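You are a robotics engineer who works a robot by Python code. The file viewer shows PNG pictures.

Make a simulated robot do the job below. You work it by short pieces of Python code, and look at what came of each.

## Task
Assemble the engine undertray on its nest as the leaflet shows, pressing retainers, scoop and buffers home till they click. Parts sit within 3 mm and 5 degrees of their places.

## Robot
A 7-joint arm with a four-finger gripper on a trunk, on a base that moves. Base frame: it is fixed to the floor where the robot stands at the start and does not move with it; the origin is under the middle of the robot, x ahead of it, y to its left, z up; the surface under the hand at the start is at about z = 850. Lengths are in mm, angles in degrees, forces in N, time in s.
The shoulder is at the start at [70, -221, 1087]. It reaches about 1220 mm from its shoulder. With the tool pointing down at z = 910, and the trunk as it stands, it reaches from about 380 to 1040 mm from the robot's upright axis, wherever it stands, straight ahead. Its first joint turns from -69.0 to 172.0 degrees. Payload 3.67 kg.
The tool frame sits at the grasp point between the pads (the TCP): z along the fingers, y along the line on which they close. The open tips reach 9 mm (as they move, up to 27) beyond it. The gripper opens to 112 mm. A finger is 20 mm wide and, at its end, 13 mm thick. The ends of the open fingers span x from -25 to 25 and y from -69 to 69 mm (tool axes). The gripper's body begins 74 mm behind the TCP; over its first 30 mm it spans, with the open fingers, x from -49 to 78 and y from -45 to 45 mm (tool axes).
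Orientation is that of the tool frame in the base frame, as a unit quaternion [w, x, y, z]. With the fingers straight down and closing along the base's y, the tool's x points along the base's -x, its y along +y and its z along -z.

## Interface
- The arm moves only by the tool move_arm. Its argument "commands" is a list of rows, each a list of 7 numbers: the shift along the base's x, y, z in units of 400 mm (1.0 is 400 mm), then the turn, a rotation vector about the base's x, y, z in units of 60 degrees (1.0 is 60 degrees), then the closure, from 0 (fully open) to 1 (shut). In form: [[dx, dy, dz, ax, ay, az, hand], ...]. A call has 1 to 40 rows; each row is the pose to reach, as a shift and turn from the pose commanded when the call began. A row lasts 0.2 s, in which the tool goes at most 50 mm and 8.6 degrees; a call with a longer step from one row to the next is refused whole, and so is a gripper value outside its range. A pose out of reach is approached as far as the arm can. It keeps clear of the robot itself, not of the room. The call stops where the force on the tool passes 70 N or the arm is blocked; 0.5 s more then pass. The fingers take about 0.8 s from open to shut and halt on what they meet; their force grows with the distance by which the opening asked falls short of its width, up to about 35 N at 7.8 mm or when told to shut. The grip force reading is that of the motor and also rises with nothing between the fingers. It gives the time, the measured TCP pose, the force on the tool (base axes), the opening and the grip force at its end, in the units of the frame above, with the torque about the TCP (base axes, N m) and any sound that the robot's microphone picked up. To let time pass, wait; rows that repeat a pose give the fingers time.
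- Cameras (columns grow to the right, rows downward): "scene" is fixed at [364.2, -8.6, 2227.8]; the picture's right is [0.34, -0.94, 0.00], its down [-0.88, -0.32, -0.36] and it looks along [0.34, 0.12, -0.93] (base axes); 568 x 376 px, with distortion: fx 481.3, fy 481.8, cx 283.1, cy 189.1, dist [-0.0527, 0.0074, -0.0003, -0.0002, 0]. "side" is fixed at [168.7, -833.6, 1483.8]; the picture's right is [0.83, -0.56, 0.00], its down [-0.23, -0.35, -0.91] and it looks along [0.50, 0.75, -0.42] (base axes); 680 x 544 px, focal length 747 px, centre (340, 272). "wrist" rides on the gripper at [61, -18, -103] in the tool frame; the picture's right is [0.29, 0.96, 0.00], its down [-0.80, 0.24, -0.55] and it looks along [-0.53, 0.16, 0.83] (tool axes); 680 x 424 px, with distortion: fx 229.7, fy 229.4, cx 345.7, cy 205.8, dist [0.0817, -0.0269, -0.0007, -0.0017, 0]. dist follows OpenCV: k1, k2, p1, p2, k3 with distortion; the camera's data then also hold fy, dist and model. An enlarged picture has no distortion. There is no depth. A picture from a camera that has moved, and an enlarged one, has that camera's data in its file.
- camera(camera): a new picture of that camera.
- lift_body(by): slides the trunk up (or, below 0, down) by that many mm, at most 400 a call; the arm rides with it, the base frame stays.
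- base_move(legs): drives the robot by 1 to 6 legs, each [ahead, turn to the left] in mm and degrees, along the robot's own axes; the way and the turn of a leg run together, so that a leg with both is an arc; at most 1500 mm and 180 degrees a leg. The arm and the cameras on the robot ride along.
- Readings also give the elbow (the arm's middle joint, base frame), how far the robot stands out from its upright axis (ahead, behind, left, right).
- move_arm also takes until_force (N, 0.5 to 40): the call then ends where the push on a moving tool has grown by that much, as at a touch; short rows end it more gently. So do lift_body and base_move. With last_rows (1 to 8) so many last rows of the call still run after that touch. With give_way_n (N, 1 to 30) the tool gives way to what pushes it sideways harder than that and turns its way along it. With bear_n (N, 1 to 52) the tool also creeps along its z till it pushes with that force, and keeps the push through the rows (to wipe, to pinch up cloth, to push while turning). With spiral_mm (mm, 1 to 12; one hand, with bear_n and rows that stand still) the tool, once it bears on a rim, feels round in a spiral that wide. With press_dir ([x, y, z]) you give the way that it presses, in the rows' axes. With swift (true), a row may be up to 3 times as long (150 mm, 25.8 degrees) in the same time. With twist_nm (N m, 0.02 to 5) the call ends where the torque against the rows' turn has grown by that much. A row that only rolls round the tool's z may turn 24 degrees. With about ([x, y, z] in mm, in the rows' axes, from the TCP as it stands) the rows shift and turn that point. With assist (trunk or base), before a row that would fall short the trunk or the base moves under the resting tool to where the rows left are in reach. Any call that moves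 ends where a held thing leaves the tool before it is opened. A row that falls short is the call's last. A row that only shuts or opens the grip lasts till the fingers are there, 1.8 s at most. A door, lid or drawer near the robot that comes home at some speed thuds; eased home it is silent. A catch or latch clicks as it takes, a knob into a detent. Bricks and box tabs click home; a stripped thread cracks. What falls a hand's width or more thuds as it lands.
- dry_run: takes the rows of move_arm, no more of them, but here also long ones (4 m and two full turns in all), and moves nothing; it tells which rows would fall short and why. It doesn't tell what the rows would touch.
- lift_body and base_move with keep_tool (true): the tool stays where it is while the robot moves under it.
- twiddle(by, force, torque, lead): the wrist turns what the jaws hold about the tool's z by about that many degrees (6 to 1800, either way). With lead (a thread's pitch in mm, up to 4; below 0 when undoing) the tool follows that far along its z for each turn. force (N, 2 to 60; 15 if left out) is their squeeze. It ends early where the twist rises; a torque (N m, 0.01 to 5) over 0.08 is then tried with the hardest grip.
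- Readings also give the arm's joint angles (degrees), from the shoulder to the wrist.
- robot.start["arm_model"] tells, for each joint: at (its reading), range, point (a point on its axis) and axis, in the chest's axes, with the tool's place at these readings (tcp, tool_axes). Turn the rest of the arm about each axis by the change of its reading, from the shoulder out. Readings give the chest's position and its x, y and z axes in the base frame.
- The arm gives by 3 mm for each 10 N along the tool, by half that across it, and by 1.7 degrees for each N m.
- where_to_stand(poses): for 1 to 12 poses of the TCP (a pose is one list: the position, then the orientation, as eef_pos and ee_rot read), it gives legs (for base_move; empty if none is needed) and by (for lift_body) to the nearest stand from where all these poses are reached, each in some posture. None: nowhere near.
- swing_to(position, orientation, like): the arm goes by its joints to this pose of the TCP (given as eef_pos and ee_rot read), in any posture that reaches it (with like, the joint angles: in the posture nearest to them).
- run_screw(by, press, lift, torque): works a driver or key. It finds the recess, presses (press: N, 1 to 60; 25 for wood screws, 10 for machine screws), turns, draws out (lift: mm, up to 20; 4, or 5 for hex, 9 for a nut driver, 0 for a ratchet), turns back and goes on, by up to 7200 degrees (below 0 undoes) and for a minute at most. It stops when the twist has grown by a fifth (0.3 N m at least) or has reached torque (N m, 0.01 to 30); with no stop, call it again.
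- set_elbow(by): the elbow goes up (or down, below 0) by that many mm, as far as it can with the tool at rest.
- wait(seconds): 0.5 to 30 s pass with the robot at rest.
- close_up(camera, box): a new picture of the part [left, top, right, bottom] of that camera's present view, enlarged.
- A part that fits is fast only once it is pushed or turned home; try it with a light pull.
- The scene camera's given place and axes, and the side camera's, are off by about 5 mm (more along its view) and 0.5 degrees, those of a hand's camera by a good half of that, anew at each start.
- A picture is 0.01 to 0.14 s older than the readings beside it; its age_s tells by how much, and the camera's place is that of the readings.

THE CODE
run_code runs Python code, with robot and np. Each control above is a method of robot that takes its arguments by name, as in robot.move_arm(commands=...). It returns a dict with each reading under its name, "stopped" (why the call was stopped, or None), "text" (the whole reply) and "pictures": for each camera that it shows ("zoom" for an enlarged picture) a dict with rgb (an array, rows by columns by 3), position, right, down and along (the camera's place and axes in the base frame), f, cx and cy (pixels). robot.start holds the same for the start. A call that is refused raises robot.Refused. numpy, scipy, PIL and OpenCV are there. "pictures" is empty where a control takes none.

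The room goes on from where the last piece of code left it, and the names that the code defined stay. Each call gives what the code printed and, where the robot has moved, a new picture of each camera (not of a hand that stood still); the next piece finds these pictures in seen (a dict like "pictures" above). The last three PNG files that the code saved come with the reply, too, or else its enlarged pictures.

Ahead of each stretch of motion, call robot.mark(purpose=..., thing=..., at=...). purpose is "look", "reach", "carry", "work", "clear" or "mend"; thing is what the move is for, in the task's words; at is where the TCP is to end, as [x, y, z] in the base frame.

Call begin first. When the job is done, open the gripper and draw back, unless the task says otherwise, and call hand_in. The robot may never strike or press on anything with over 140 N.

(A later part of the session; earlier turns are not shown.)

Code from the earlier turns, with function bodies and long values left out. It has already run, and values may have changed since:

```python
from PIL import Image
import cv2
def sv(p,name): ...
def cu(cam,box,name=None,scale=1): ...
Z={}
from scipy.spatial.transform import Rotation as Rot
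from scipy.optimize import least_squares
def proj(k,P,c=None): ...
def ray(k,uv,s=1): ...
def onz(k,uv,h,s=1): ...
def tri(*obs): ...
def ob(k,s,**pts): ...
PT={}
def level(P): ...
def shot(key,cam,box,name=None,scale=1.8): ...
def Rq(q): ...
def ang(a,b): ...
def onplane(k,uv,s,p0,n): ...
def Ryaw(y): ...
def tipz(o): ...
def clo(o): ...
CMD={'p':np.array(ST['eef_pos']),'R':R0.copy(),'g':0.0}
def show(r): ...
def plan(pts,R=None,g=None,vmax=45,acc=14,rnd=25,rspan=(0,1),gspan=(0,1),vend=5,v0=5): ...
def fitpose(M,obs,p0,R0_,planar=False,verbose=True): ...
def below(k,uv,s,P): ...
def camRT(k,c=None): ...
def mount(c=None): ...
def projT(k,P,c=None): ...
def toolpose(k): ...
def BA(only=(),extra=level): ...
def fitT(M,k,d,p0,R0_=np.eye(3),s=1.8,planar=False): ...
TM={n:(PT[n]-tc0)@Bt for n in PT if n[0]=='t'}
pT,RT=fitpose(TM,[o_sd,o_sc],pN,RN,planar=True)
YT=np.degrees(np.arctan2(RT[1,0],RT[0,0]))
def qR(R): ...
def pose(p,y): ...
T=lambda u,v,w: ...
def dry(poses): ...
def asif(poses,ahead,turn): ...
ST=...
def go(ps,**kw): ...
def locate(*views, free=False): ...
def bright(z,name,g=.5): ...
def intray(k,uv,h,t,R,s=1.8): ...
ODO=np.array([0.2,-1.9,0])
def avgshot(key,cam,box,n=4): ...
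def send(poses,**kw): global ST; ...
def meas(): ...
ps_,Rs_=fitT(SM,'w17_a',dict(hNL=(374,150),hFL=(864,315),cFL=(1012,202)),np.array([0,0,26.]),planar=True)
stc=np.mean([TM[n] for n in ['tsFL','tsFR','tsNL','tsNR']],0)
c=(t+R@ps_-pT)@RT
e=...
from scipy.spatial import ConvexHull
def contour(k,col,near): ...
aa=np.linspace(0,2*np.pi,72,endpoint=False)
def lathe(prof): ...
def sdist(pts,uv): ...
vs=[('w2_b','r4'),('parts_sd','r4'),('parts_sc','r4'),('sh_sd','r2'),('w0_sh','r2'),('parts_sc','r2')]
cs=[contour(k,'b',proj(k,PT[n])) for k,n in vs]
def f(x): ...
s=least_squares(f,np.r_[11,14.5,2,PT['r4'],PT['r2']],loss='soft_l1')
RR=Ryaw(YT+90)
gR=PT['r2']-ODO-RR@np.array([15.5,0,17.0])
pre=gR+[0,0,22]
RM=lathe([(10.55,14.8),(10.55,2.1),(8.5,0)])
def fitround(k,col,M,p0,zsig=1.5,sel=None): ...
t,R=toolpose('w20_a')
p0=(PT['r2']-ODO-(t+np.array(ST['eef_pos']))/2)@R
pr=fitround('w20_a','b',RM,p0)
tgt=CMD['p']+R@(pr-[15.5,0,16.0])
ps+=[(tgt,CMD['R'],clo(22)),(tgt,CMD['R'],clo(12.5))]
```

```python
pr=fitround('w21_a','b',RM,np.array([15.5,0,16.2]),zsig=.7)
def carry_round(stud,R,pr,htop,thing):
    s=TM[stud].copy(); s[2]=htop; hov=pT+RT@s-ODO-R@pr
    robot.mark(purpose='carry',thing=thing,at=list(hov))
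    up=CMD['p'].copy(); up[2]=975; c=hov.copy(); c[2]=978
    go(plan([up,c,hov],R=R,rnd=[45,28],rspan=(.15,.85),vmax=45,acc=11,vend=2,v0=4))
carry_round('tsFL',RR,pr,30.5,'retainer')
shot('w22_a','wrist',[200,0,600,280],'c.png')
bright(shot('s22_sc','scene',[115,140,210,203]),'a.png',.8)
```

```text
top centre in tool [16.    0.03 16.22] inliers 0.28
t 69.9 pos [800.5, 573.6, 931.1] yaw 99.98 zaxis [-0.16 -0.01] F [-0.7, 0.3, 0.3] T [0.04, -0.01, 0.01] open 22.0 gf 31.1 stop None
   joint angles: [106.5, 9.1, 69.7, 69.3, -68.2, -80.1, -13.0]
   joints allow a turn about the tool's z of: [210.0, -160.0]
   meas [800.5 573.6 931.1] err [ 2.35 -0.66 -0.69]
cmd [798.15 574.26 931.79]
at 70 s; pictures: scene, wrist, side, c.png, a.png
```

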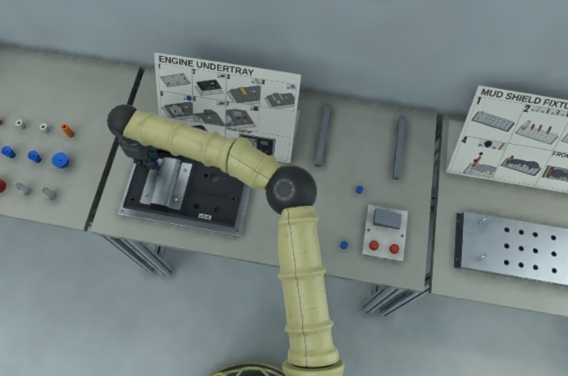

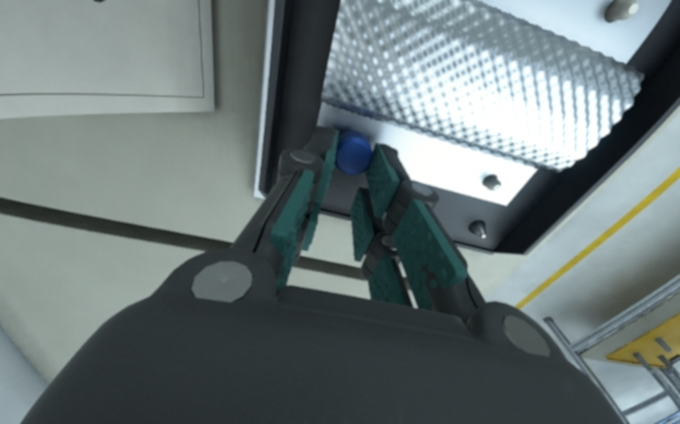

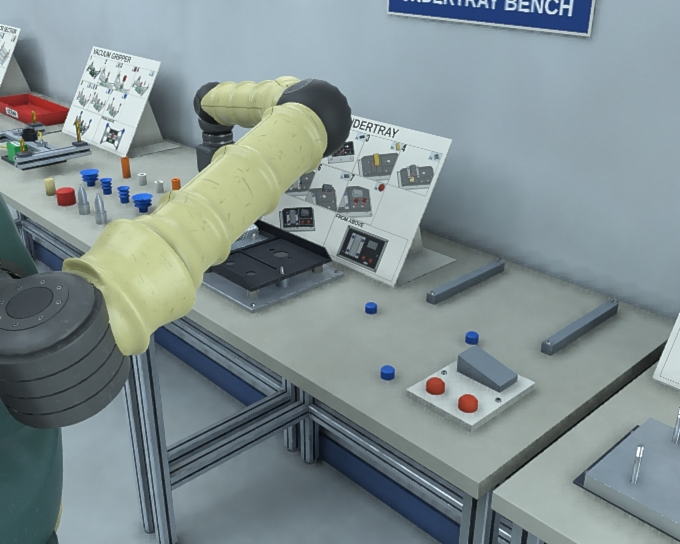

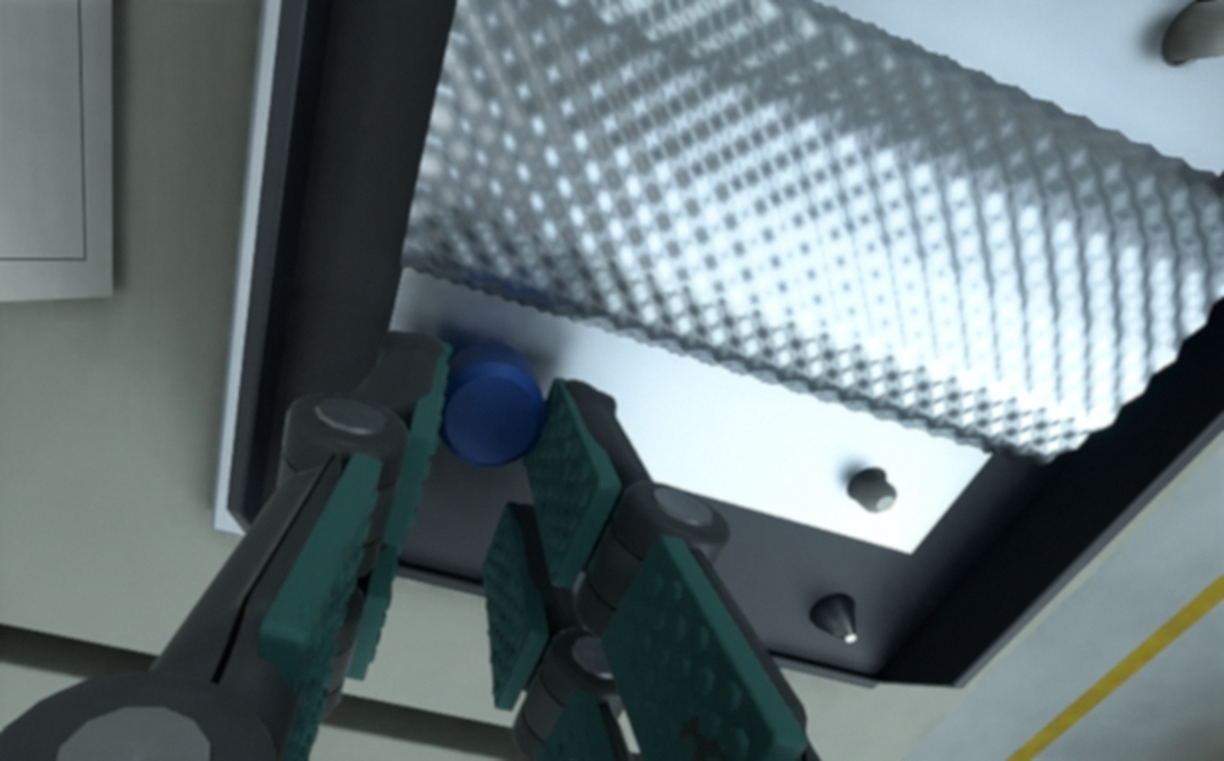

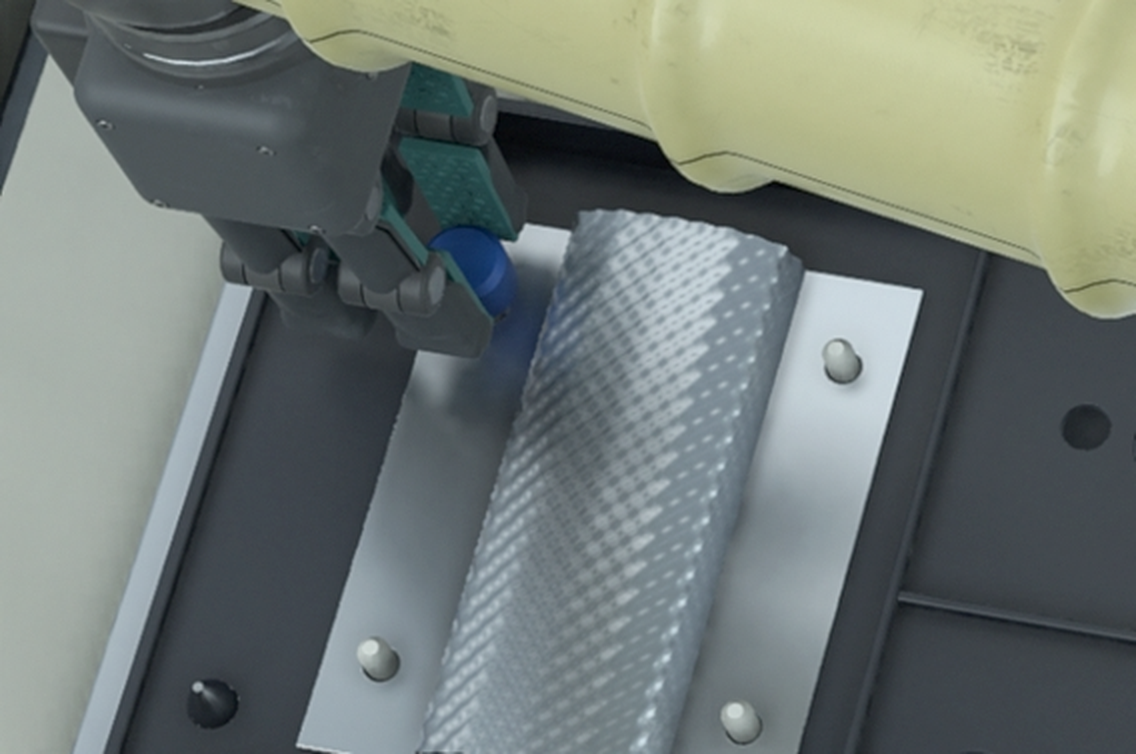

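```python
for n,uv in dict(shFL=(341,92),shFR=(804,169),shNL=(177,625),shNR=(657,709)).items(): TM[n]=(onz('s20_sc',uv,pT[2]+1.3,2)-pT)@RT; print(n,TM[n])
SS={}
for n,uv in dict(tsFL=(362,168),tsFR=(718,228),tsNL=(251,527),tsNR=(617,589),pinL=(77,567)).items(): SS[n]=(onz('s20_sc',uv,pT[2]+12.2,2)-pT)@RT; print(n,SS[n],TM[n])
def fitscene(k,col,M,P0):
    c=contour(k,col,proj(k,P0)); x=np.zeros(2)
    for th in (4,2,1,.6):
        def f(x):
            d=sdist(c,proj(k,P0+np.r_[x,0]+M*[1,1,-1])); return np.where(d<0,-th*np.tanh(-d/th),d)
        x=least_squares(f,x).x
    print('scene inliers %.2f'%np.mean(np.abs(f(x))<.5)); return P0+np.r_[x,0]
t,R=locate(('w22_a',dict(tsNL=(885,502),pinL=(851,638),shNL=(912,554))))
pr=fitround('w22_a','b',RM,pr,zsig=.5)
P=t+R@pr; print('wrist',(P-pT)@RT-TM['tsFL'])
print('scene',(fitscene('s22_sc','b',RM,P)-pT)@RT-SS['tsFL'])
```

```text
shFL [ 73.68 123.69   1.3 ]
shFR [73.86  0.51  1.3 ]
shNL [-75.3 123.8   1.3]
shNR [-75.44   0.43   1.3 ]
tsFL [ 49.51 108.52  12.2 ] [ 48.71 109.56  12.03]
tsFR [49.5  14.94 12.2 ] [48.78 15.65 11.79]
tsNL [-50.23 108.99  12.2 ] [-50.7  109.4   12.34]
tsNR [-49.93  15.12  12.2 ] [-50.45  15.11  12.33]
pinL [-68.2  148.51  12.2 ] [-68.16 147.82  12.2 ]
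locate: res [ 0.8  1.2  0.4 -0.1 -1.9 -1.3] dx [-1.45  1.57 -1.77  0.   -0.04 -0.01]
top centre in tool [15.13  2.85 16.22] inliers 0.29
wrist [-4.1  2.2 15.5]
scene inliers 0.25
scene [-0.3   1.34 15.33]
at 70 s; pictures: none, as the robot has not moved
```

```python
def contour(k,col,near):
    im=Z[k]['rgb'].astype(np.float32); im=cv2.GaussianBlur(cv2.resize(im,None,fx=2,fy=2,interpolation=cv2.INTER_CUBIC),(0,0),1.0)
    a,b=(im[...,2],np.maximum(im[...,0],im[...,1])) if col=='b' else (im[...,0],np.maximum(im[...,1],im[...,2]))
    m=(((a-b)>19)&((a-b)/(a+5)>.24)).astype('uint8')
    cs=[c[:,0,:] for c in cv2.findContours(m,cv2.RETR_EXTERNAL,cv2.CHAIN_APPROX_NONE)[0] if len(c)>60]
    c=min(cs,key=lambda c:np.linalg.norm(c.mean(0)/2-near)); return (c[::3]+.5)/2
def atz(k,uv,z,s=1.8):
    Rm,tm=mount(); zz=Z[k]; uv=np.array(uv,float)/s; d=Rm@np.array([(uv[0]-zz['cx'])/zz['f'],(uv[1]-zz['cy'])/zz['f'],1]); return tm+d*(z-tm[2])/d[2]
print(atz('w21_a',(627,414),16.2),atz('w22_a',(489.5,420),16.2))
def overlay(k,curves,centre,half,out=600,g=.7):
    im=np.clip((Z[k]['rgb']/255.)**g*255,0,255).astype('uint8'); s=out/(2*half)
    A=np.array([[s,0,s*(half-centre[0]+.5)-.5],[0,s,s*(half-centre[1]+.5)-.5]]); im=cv2.warpAffine(im,A,(out,out),flags=cv2.INTER_CUBIC)
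    for c,col in curves:
        for p in (c-centre+half)*s-.5: cv2.circle(im,(int(round(p[0])),int(round(p[1]))),1,col,-1)
    return im
pr=atz('w21_a',(627,414),16.2); P=t+R@pr; print('wrist',(P-pT)@RT-TM['tsFL'],(P-pT)@RT-SS['tsFL'])
Ps=fitscene('s22_sc','b',RM,P); print('scene',(Ps-pT)@RT-SS['tsFL'])
stud=lathe([(4.2,0),(2,-11)])*[1,1,-1]
i1=overlay('s22_sc',[(proj('s22_sc',P+RM[::2]*[1,1,-1]),(255,255,0)),(proj('s22_sc',pT+RT@(SS['tsFL']-[0,0,11])+stud[::4]),(255,0,0))],proj('s22_sc',P),50)
i2=overlay('w22_a',[(projT('w22_a',pr+RM[::2]),(255,255,0))],projT('w22_a',pr),60)
Image.fromarray(np.hstack([i1,i2])).save('a.png')
```

```text
[16.29 -0.3  16.2 ] [16.36 -0.55 16.2 ]
wrist [-0.95  1.05 15.52] [-1.75  2.1  15.35]
scene inliers 0.51
scene [ 0.28  1.49 15.35]
at 70 s; pictures: a.png
```

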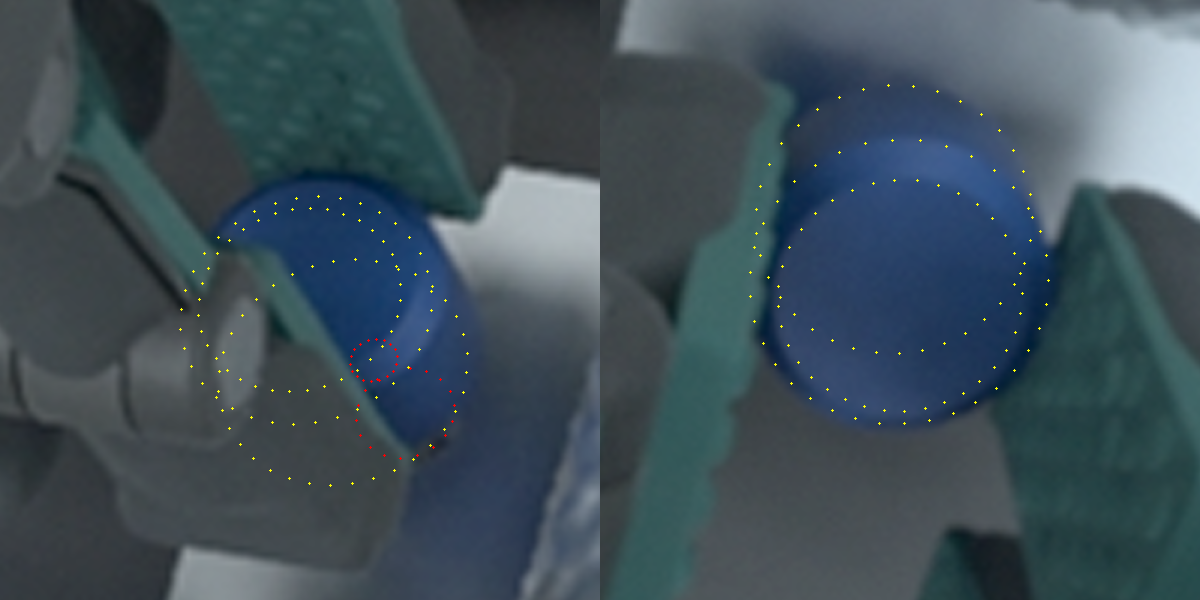

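```python
RM=lathe([(10.9,15),(10.9,2.1),(8.8,0)])
def locate(*views,zs=.7):
    t0,R_=toolpose(views[0][0]); t0=(t0+Z[views[0][0]]['tcp'])/2+ODO
    def f(x):
        R=Rot.from_rotvec(np.radians(x[3:])).as_matrix()@R_
        return np.concatenate([projT(k,(pT+RT@TM[n]-t0-x[:3])@R)-np.array(uv)/1.8 for k,d in views for n,uv in d.items()]+[x[3:]/.12,x[:3]/[2,2,zs]])
    r=least_squares(f,np.zeros(6),loss='soft_l1',f_scale=1.5)
    print('locate: res',r.fun[:-6].round(1),'dx',r.x)
    return t0+r.x[:3],Rot.from_rotvec(np.radians(r.x[3:])).as_matrix()@R_
# studs on a true rectangle
for n,(a,b) in dict(tsFL=(1,1),tsFR=(1,-1),tsNL=(-1,1),tsNR=(-1,-1)).items(): TM[n]=np.array([-.65+a*49.75,62.15+b*46.9,12.2])
TM['pinL']=np.array([-68.2,148.1,12.2])
t,R=locate(('w22_a',dict(tsNL=(885,502),pinL=(851,638),shNL=(912,554))))
P=t+R@pr; e1=(P-pT)@RT-TM['tsFL']; e2=(fitscene('s22_sc','b',RM,P)-pT)@RT-SS['tsFL']; print(e1,e2)
e=-(e1+e2)/2; h=-e[2]+12.2; e[2]=0; e=RT@e
z0=ST['eef_pos'][2]; tgt=CMD['p']+e+[0,0,-(h-16.5)]; seat=tgt.copy()
robot.mark(purpose='work',thing='retainer',at=list(tgt))
send(plan([CMD['p']+e+[0,0,-1.5],tgt+[0,0,-1.5]],vmax=2.5,acc=1,rnd=1,v0=1.5,vend=1.5),until_force=6)
print('above seat',CMD['p'][2]-seat[2],ST['eef_pos'][2]-pr[2]-pT[2])
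```

```text
locate: res [ 0.6  1.   0.5 -0.  -2.  -1. ] dx [-0.56  2.   -0.05  0.   -0.02 -0.01]
scene inliers 0.51
[ 0.71  0.58 17.32] [-0.94  0.92 17.32]
t 72.2 pos [799.9, 573.7, 920.1] yaw 99.90 zaxis [-0.07 -0.09] F [0.2, -0.4, 0.8] T [-0.05, 0.06, -0.02] open 22.0 gf 31.0 stop stopped in row 7: the force on the tool changed by as much as was asked; the commanded pose now lies on the row's line, as far along as the tool got
   joint angles: [106.1, 9.1, 69.0, 69.5, -68.2, -79.3, -12.9]
   joints allow a turn about the tool's z of: [210.0, -160.0]
   heard: snap
   stopped in row 7: the force on the tool changed by as much as was asked; the commanded pose now lies on the row's line, as far along as the tool got
   meas [799.9 573.7 920.1] err [1.51 0.16 0.  ]
above seat 1.3203453274052208 18.82520203582237
at 72 s; pictures: scene, wrist, side
```

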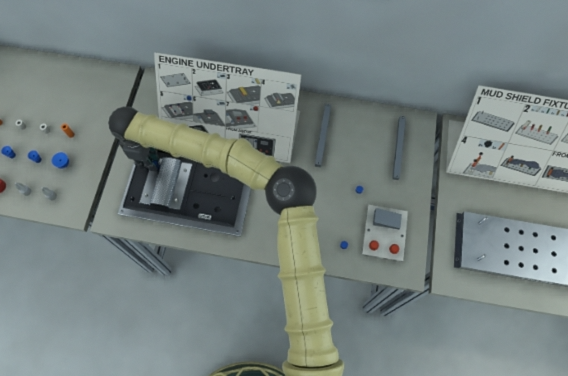

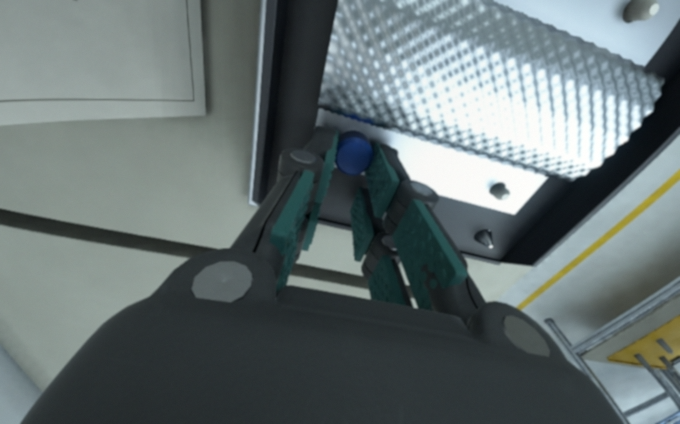

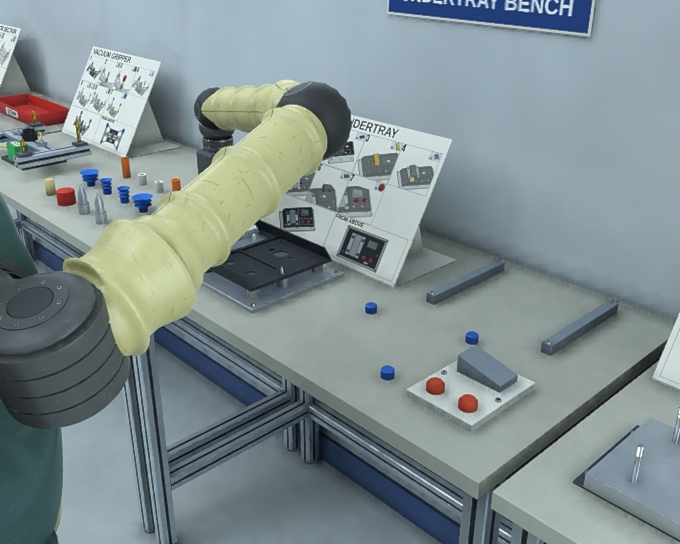

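```python
p=CMD['p'].copy()
def zrows(p,zs): return [(p+[0,0,z],CMD['R'],CMD['g']) for z in zs]
shot('w23_a','wrist',[300,100,540,270])
robot.mark(purpose='work',thing='retainer',at=list(p))
send(zrows(p,[-2,-4,-6,-6]))
shot('w24_a','wrist',[300,100,540,270])
send(zrows(p,[-2,1,2,2,2]))
shot('w25_a','wrist',[300,100,540,270])
Image.fromarray(np.vstack([Z[k]['rgb'] for k in ['w23_a','w24_a','w25_a']])).save('a.png')
bright(shot('s25_sc','scene',[115,140,210,203]),'b.png',.8)
```

```text
t 73.1 pos [799.8, 573.7, 920.1] yaw 99.98 zaxis [ 0.1  -0.24] F [3.5, 2.3, 12.7] T [-0.13, -0.03, 0.06] open 22.0 gf 31.3 stop None
   joint angles: [106.1, 8.9, 68.8, 69.4, -68.2, -79.2, -13.0]
   joints allow a turn about the tool's z of: [210.0, -160.0]
   meas [799.8 573.7 920.1] err [1.41 0.16 6.  ]
t 74.2 pos [799.3, 572.7, 920.0] yaw 100.14 zaxis [-0.16 -0.01] F [2.9, 1.1, -2.1] T [0.01, -0.01, 0.03] open 22.0 gf 31.4 stop None
   mean force: [2.11, 0.86, -2.0]
   joint angles: [106.4, 9.1, 68.7, 69.7, -68.0, -79.0, -12.9]
   joints allow a turn about the tool's z of: [210.0, -160.0]
   meas [799.3 572.7 920. ] err [ 0.91 -0.84 -2.1 ]
at 74 s; pictures: scene, wrist, side, a.png, b.png
```

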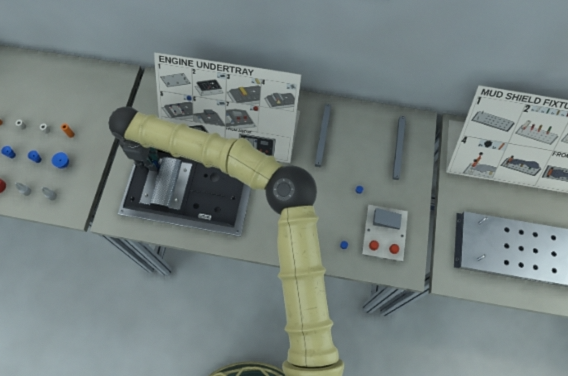

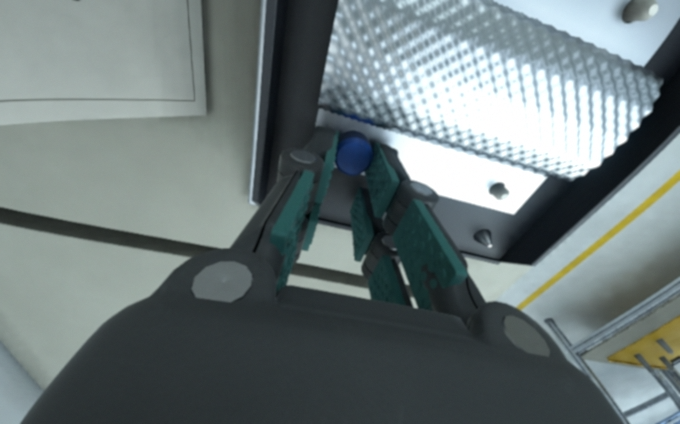

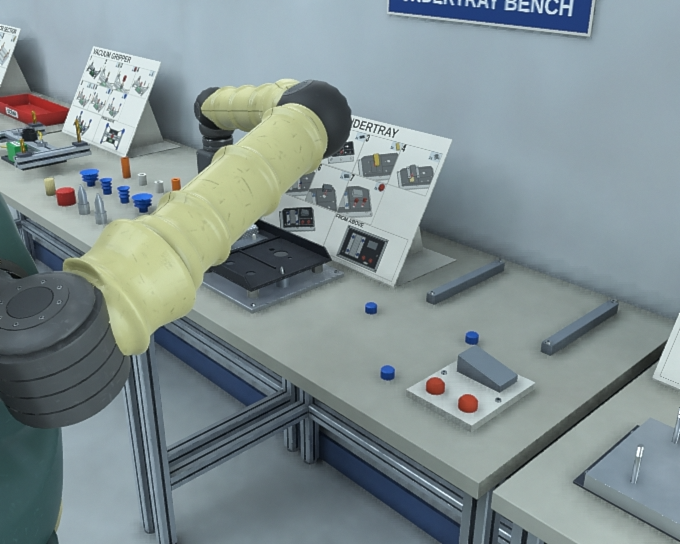

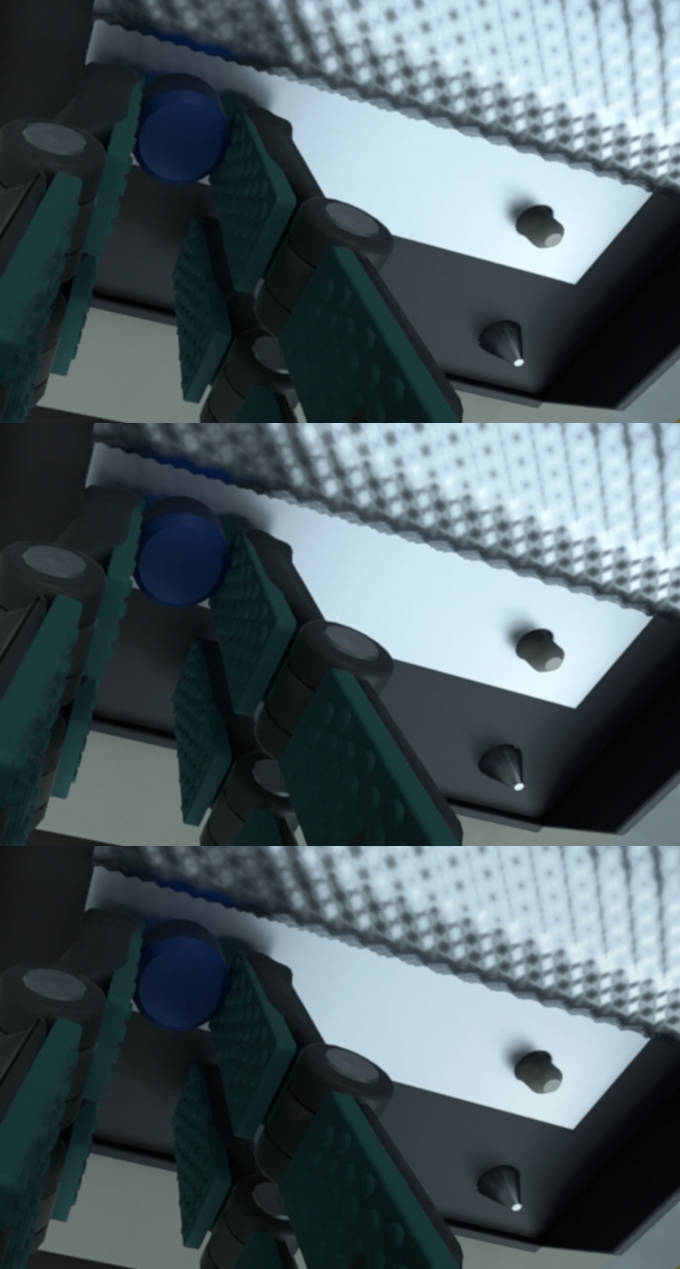

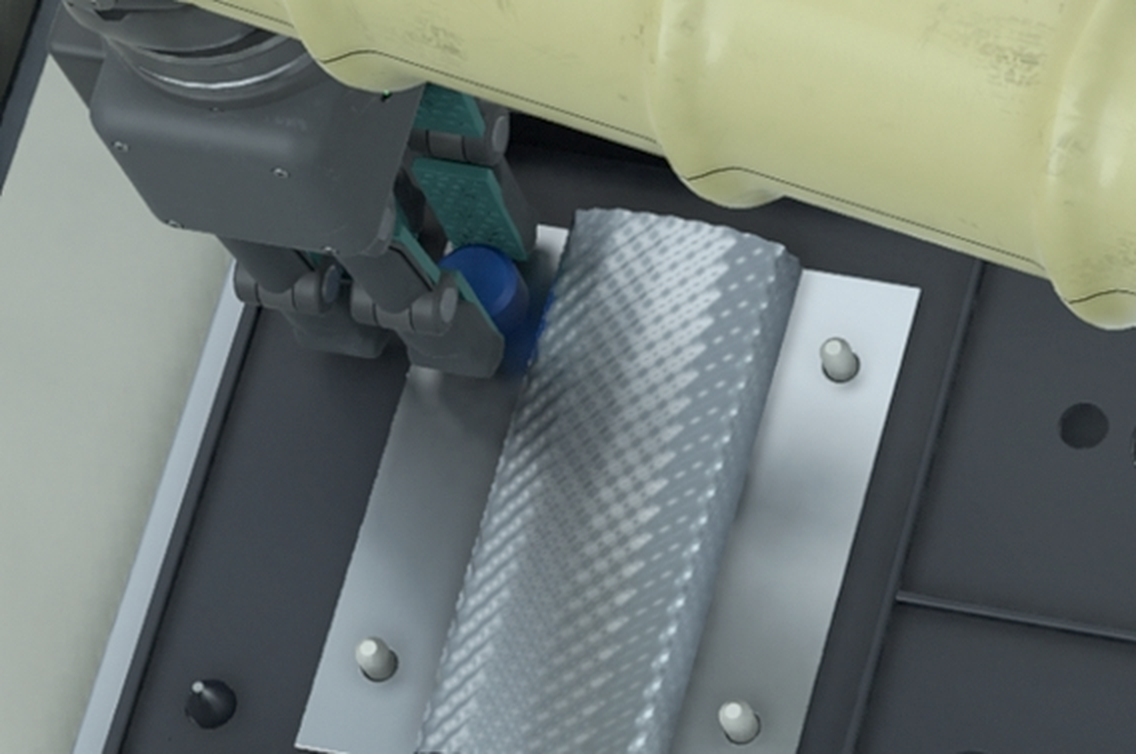

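```python
bright(shot('w25_b','wrist',[240,0,680,280]),'c.png',.75)
for n in ['tsNL','tsNR','pinL','shNL']: 
    t,R=toolpose('w25_b'); print(n,projT('w25_b',(pT+RT@TM[n]-t)@R)*1.8)
```

```text
tsNL [725.38 530.2 ]
tsNR [1125.57   21.62]
pinL [687.29 666.12]
shNL [745.57 577.78]
at 74 s; pictures: c.png
```

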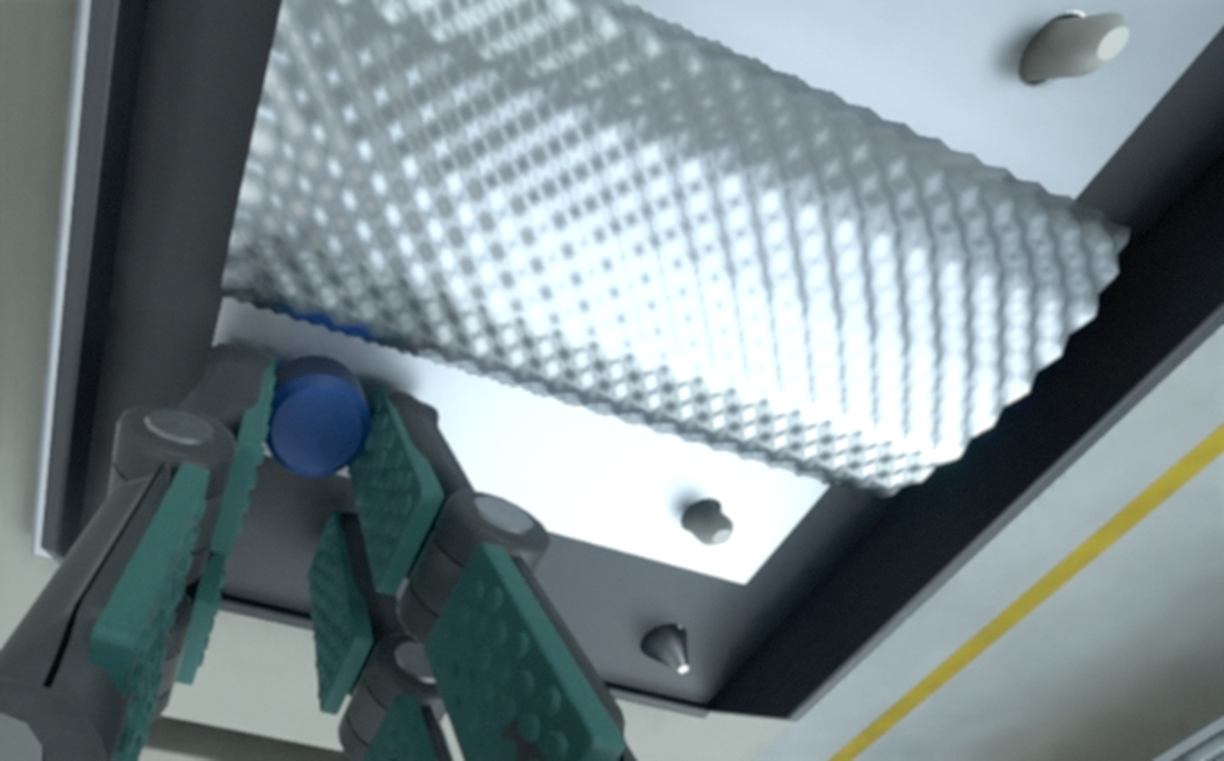

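```python
t,R=locate(('w25_b',dict(tsNL=(722,535),pinL=(684,668),shNL=(746,584),tsNR=(1113,42))),zs=3)
print((t+R@pr-pT)@RT,TM['tsFL'],t,Z['w25_b']['tcp'],toolpose('w25_b')[0])
for hh in (16.5,18.5): print(hh,(fitscene('s25_sc','b',RM,pT+RT@np.r_[SS['tsFL'][:2],hh])-pT)@RT-SS['tsFL'])
print((onz('s25_sc',(835,347),pT[2]+12.2,2)-pT)@RT-SS['tsFR'])
```

```text
locate: res [ 0.4  0.5  0.8  0.7 -1.7 -1.  -0.1 -0.2] dx [ 0.76  0.66  1.08  0.02 -0.01  0.01]
[ 49.96 108.55  19.7 ] [ 49.1  109.05  12.2 ] [799.42 571.81 920.98] [799.3 572.7 920. ] [797.63 573.41 919.8 ]
scene inliers 0.38
16.5 [-0.41  1.33  4.3 ]
scene inliers 0.38
18.5 [-1.21  0.6   6.3 ]
[0.14 0.52 0.  ]
at 74 s; pictures: none, as the robot has not moved
```

```python
def release(o,thing,dz=0):
    robot.mark(purpose='clear',thing=thing,at=list(CMD['p']+[0,0,55]))
    p=CMD['p']+[0,0,dz]
    send([(p,CMD['R'],CMD['g']),(p,CMD['R'],clo(o))] if dz else [(p,CMD['R'],clo(o))])
def reach(P,R,inh,o,thing,above=22):
    g=P-ODO-R@np.array(inh,float); pre=g+[0,0,above]
    robot.mark(purpose='reach',thing=thing,at=list(g))
    up=CMD['p'].copy(); up[2]=980; c=pre.copy(); c[2]=max(972,pre[2]+45)
    go(plan([up,c,pre],R=R,g=clo(o),rnd=[28,45],rspan=(.12,.88),gspan=(.15,.8),vend=3,acc=12)); print('elbow',ST['elbow'])
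release(32,'retainer',-2)
RRt=Rot.from_rotvec(np.radians(13)*RT[:,0]).as_matrix()@RR
reach(PT['r3'],RRt,[15.4,0,17.5],36,'retainer')
shot('w26_a','wrist',[250,70,450,230],'c.png')
bright(shot('s26_sd','side',[160,195,273,285]),'a.png',.8)
```

```text
t 74.9 pos [798.6, 571.9, 918.5] yaw 100.14 zaxis [-0.16 -0.01] F [0.6, 0.4, -0.7] T [-0.03, -0.01, -0.01] open 32.0 gf 0.0 stop None
   joint angles: [106.3, 9.1, 68.7, 69.9, -68.0, -78.8, -12.9]
   joints allow a turn about the tool's z of: [210.0, -160.0]
   meas [798.6 571.9 918.5] err [ 0.21 -1.64 -1.6 ]
t 80.0 pos [770.3, -49.5, 905.3] yaw 100.04 zaxis [-2.35 12.97] F [0.2, -0.3, -0.7] T [-0.03, -0.03, 0.0] open 35.1 gf 0.1 stop None
   joint angles: [125.0, 89.7, 59.6, 129.7, -80.7, -81.8, -28.6]
   joints allow a turn about the tool's z of: [200.0, -140.0]
   meas [770.3 -49.5 905.3] err [ 1.39 -1.8  -1.82]
cmd [768.91 -47.7  907.12]
elbow [594.2, -542.6, 1089.4]
at 80 s; pictures: scene, wrist, side, c.png, a.png
```

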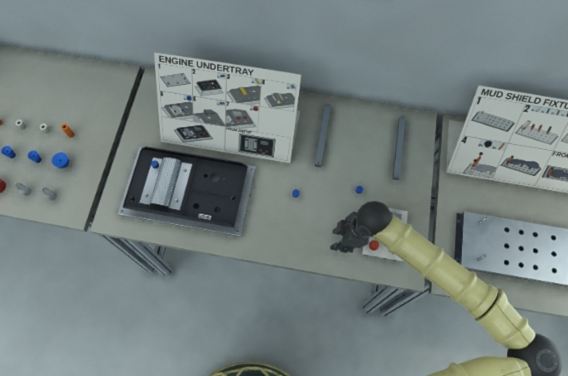

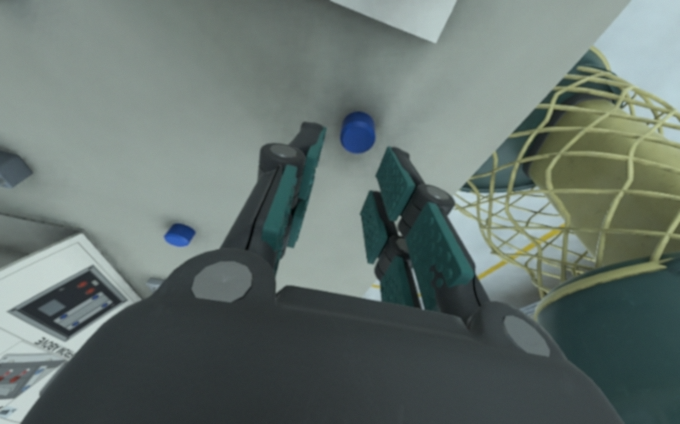

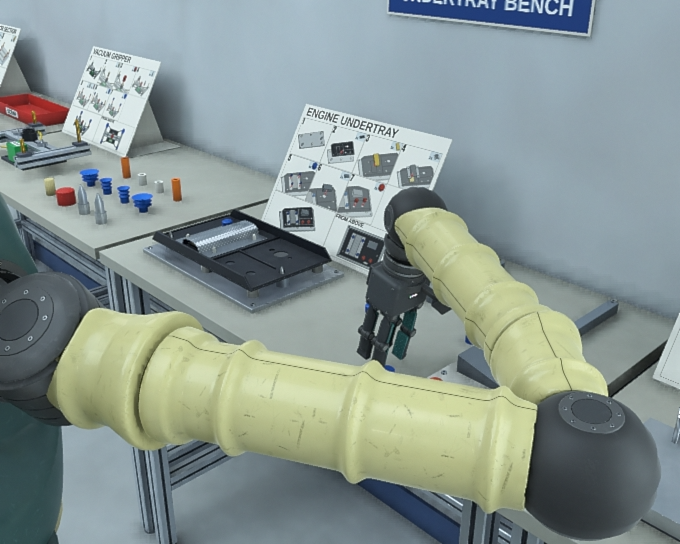

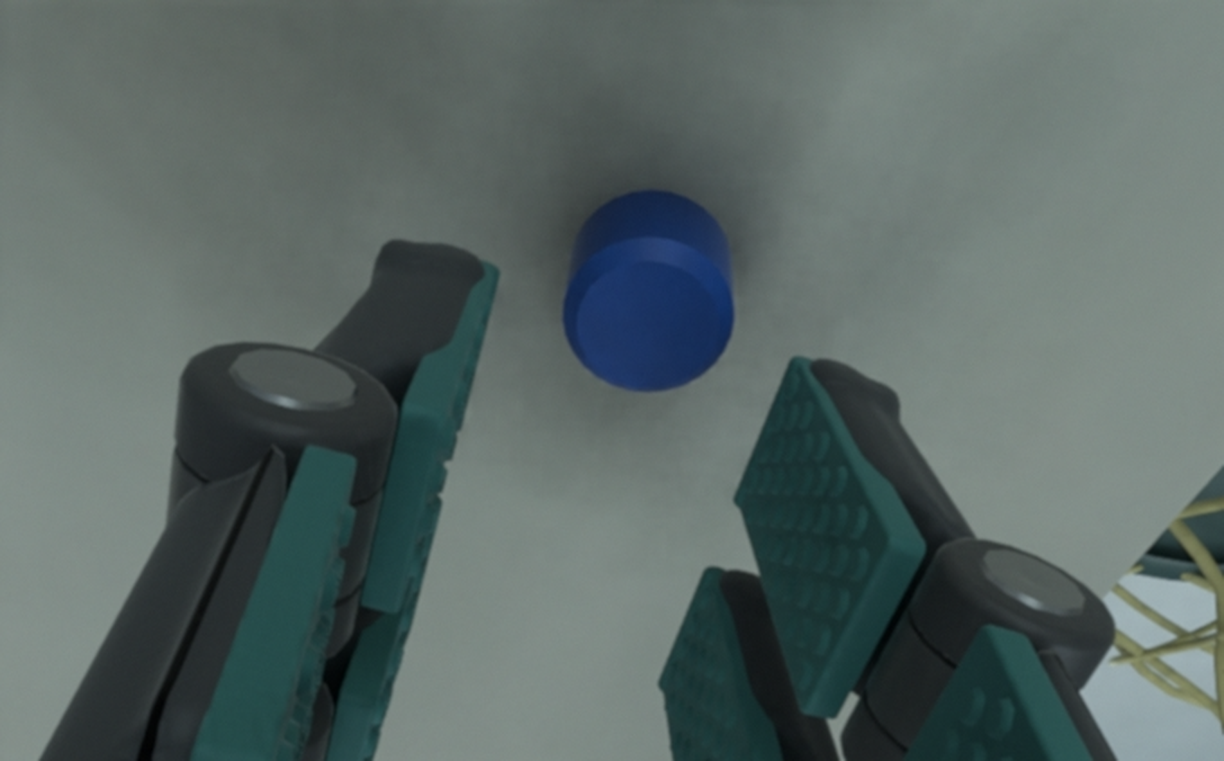

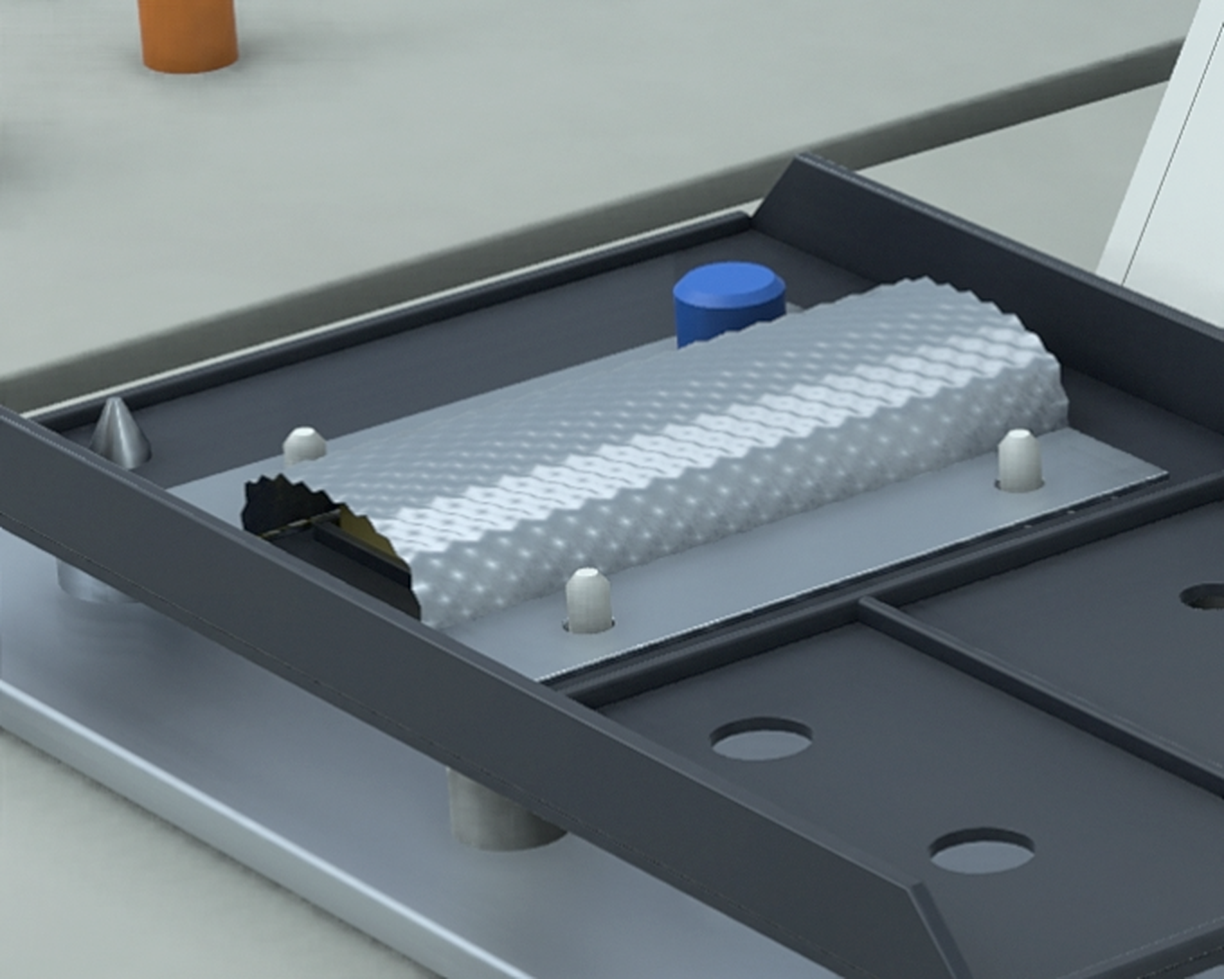

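```python
print('heights',below('s26_sd',(729,279),1.8,pT+RT@TM['tsFL'])-pT[2],below('s26_sd',(1019,433),1.8,pT+RT@TM['tsFR'])-pT[2],below('s26_sd',(304,431),1.8,pT+RT@TM['tsNL'])-pT[2])
def grab(k,P,M,col,inh,o1,o2,o3,thing):
    t,R=toolpose(k); p0=(P-ODO-(t+np.array(ST['eef_pos']))/2)@R; print('expected',p0)
    pr=fitround(k,col,M,p0,zsig=.7)
    assert np.linalg.norm(pr-p0)<5
    tgt=CMD['p']+R@(pr-np.array(inh))
    robot.mark(purpose='reach',thing=thing,at=list(tgt))
    ps=plan([tgt+[0,0,12],tgt],g=clo(o1),vmax=9,acc=4,vend=2,v0=3,rnd=6)
    go(ps+[(tgt,CMD['R'],clo(o2)),(tgt,CMD['R'],clo(o3))])
grab('w26_a',PT['r3'],RM,'b',[15.4,0,16.5],32,22,12.5,'retainer')
shot('w27_a','wrist',[250,70,450,230],'c.png')
```

```text
heights 17.354137871586317 12.138300519721497 12.290325890762006
expected [18.04  0.51 37.38]
top centre in tool [19.84  1.95 37.9 ] inliers 0.85
t 82.0 pos [768.6, -47.0, 883.6] yaw 100.03 zaxis [-2.44 13.04] F [0.0, -0.2, 1.0] T [-0.07, 0.0, -0.03] open 22.0 gf 30.9 stop None
   mean force: [0.0, 0.09, 0.88]
   joint angles: [123.7, 89.7, 58.0, 130.2, -82.4, -79.6, -28.4]
   joints allow a turn about the tool's z of: [200.0, -140.0]
   meas [768.6 -47.  883.6] err [ 1.73  0.48 -1.67]
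cmd [766.87 -47.48 885.27]
at 82 s; pictures: scene, wrist, side, c.png
```

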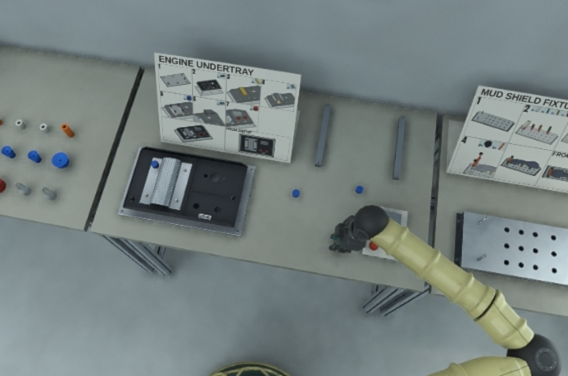

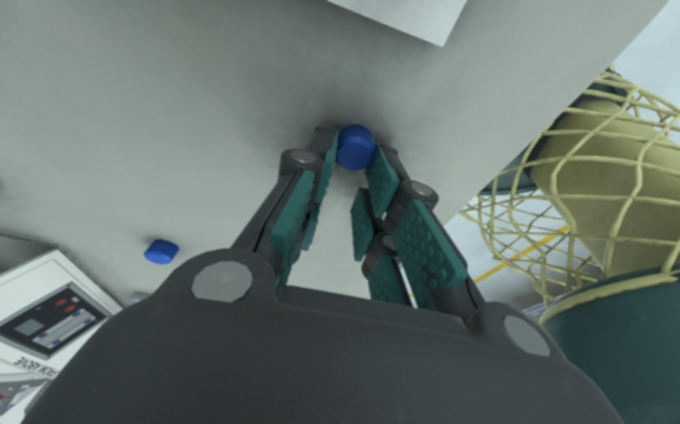

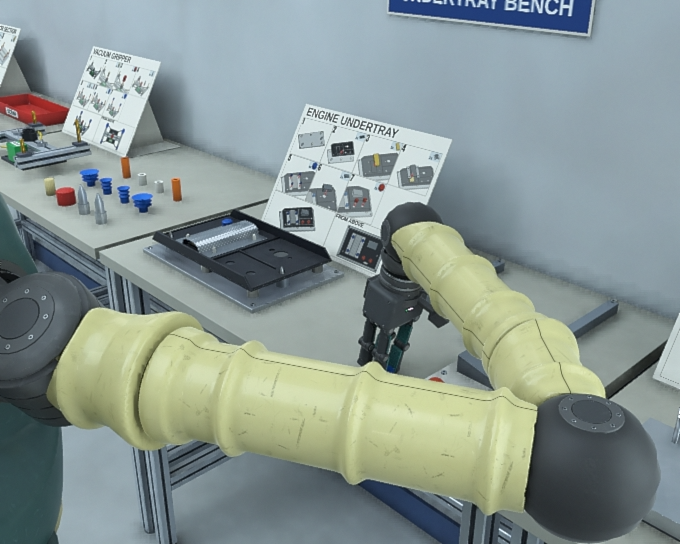

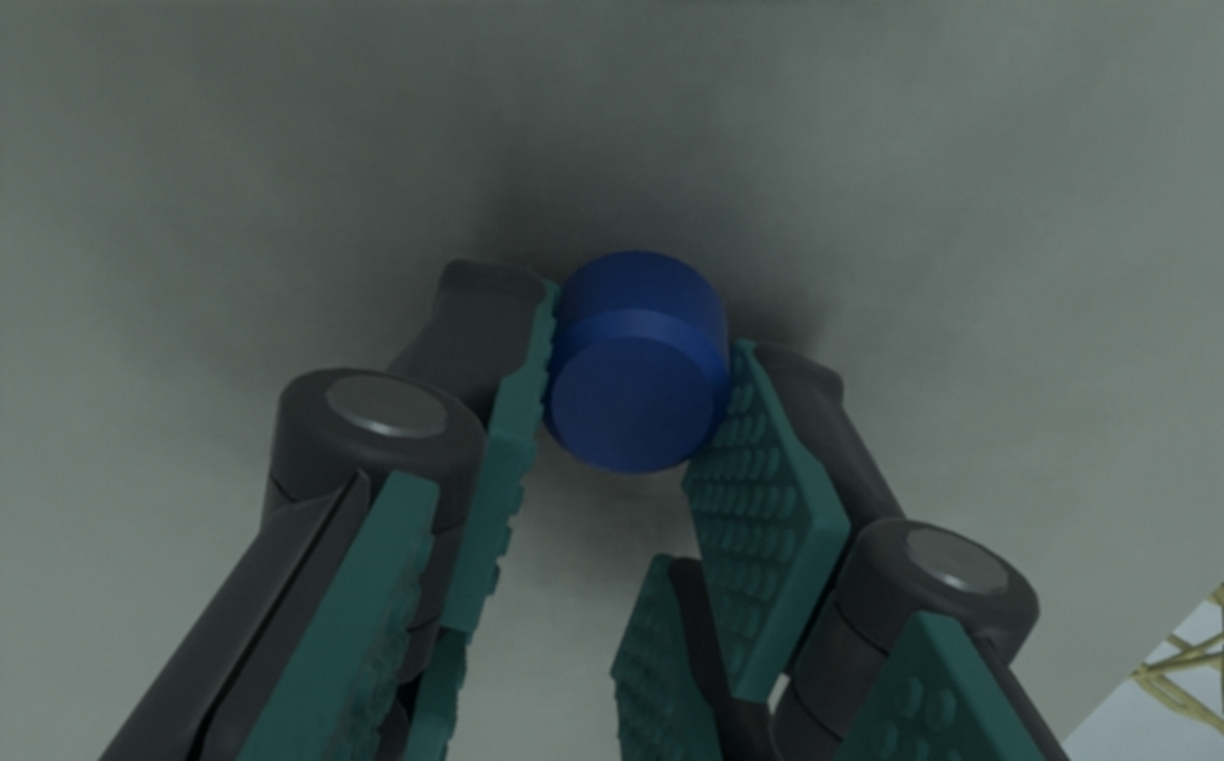

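```python
pr=atz('w27_a',(632,402),15.6); print(pr)
carry_round('tsNL',RRt,pr,31.5,'retainer')
bright(shot('w28_a','wrist',[80,0,520,280]),'c.png',.8)
bright(shot('s28_sc','scene',[115,155,210,218]),'a.png',.8)
```

```text
[18.02 -0.28 15.6 ]
t 86.9 pos [698.4, 553.4, 934.2] yaw 100.03 zaxis [-2.44 13.04] F [0.0, 0.2, -0.4] T [0.01, 0.01, 0.0] open 22.0 gf 31.5 stop None
   joint angles: [109.3, 16.6, 71.2, 90.8, -71.4, -64.1, 0.7]
   joints allow a turn about the tool's z of: [220.0, -170.0]
   meas [698.4 553.4 934.2] err [-2.24 -1.28 -1.63]
cmd [700.64 554.68 935.83]
at 87 s; pictures: scene, wrist, side, c.png, a.png
```

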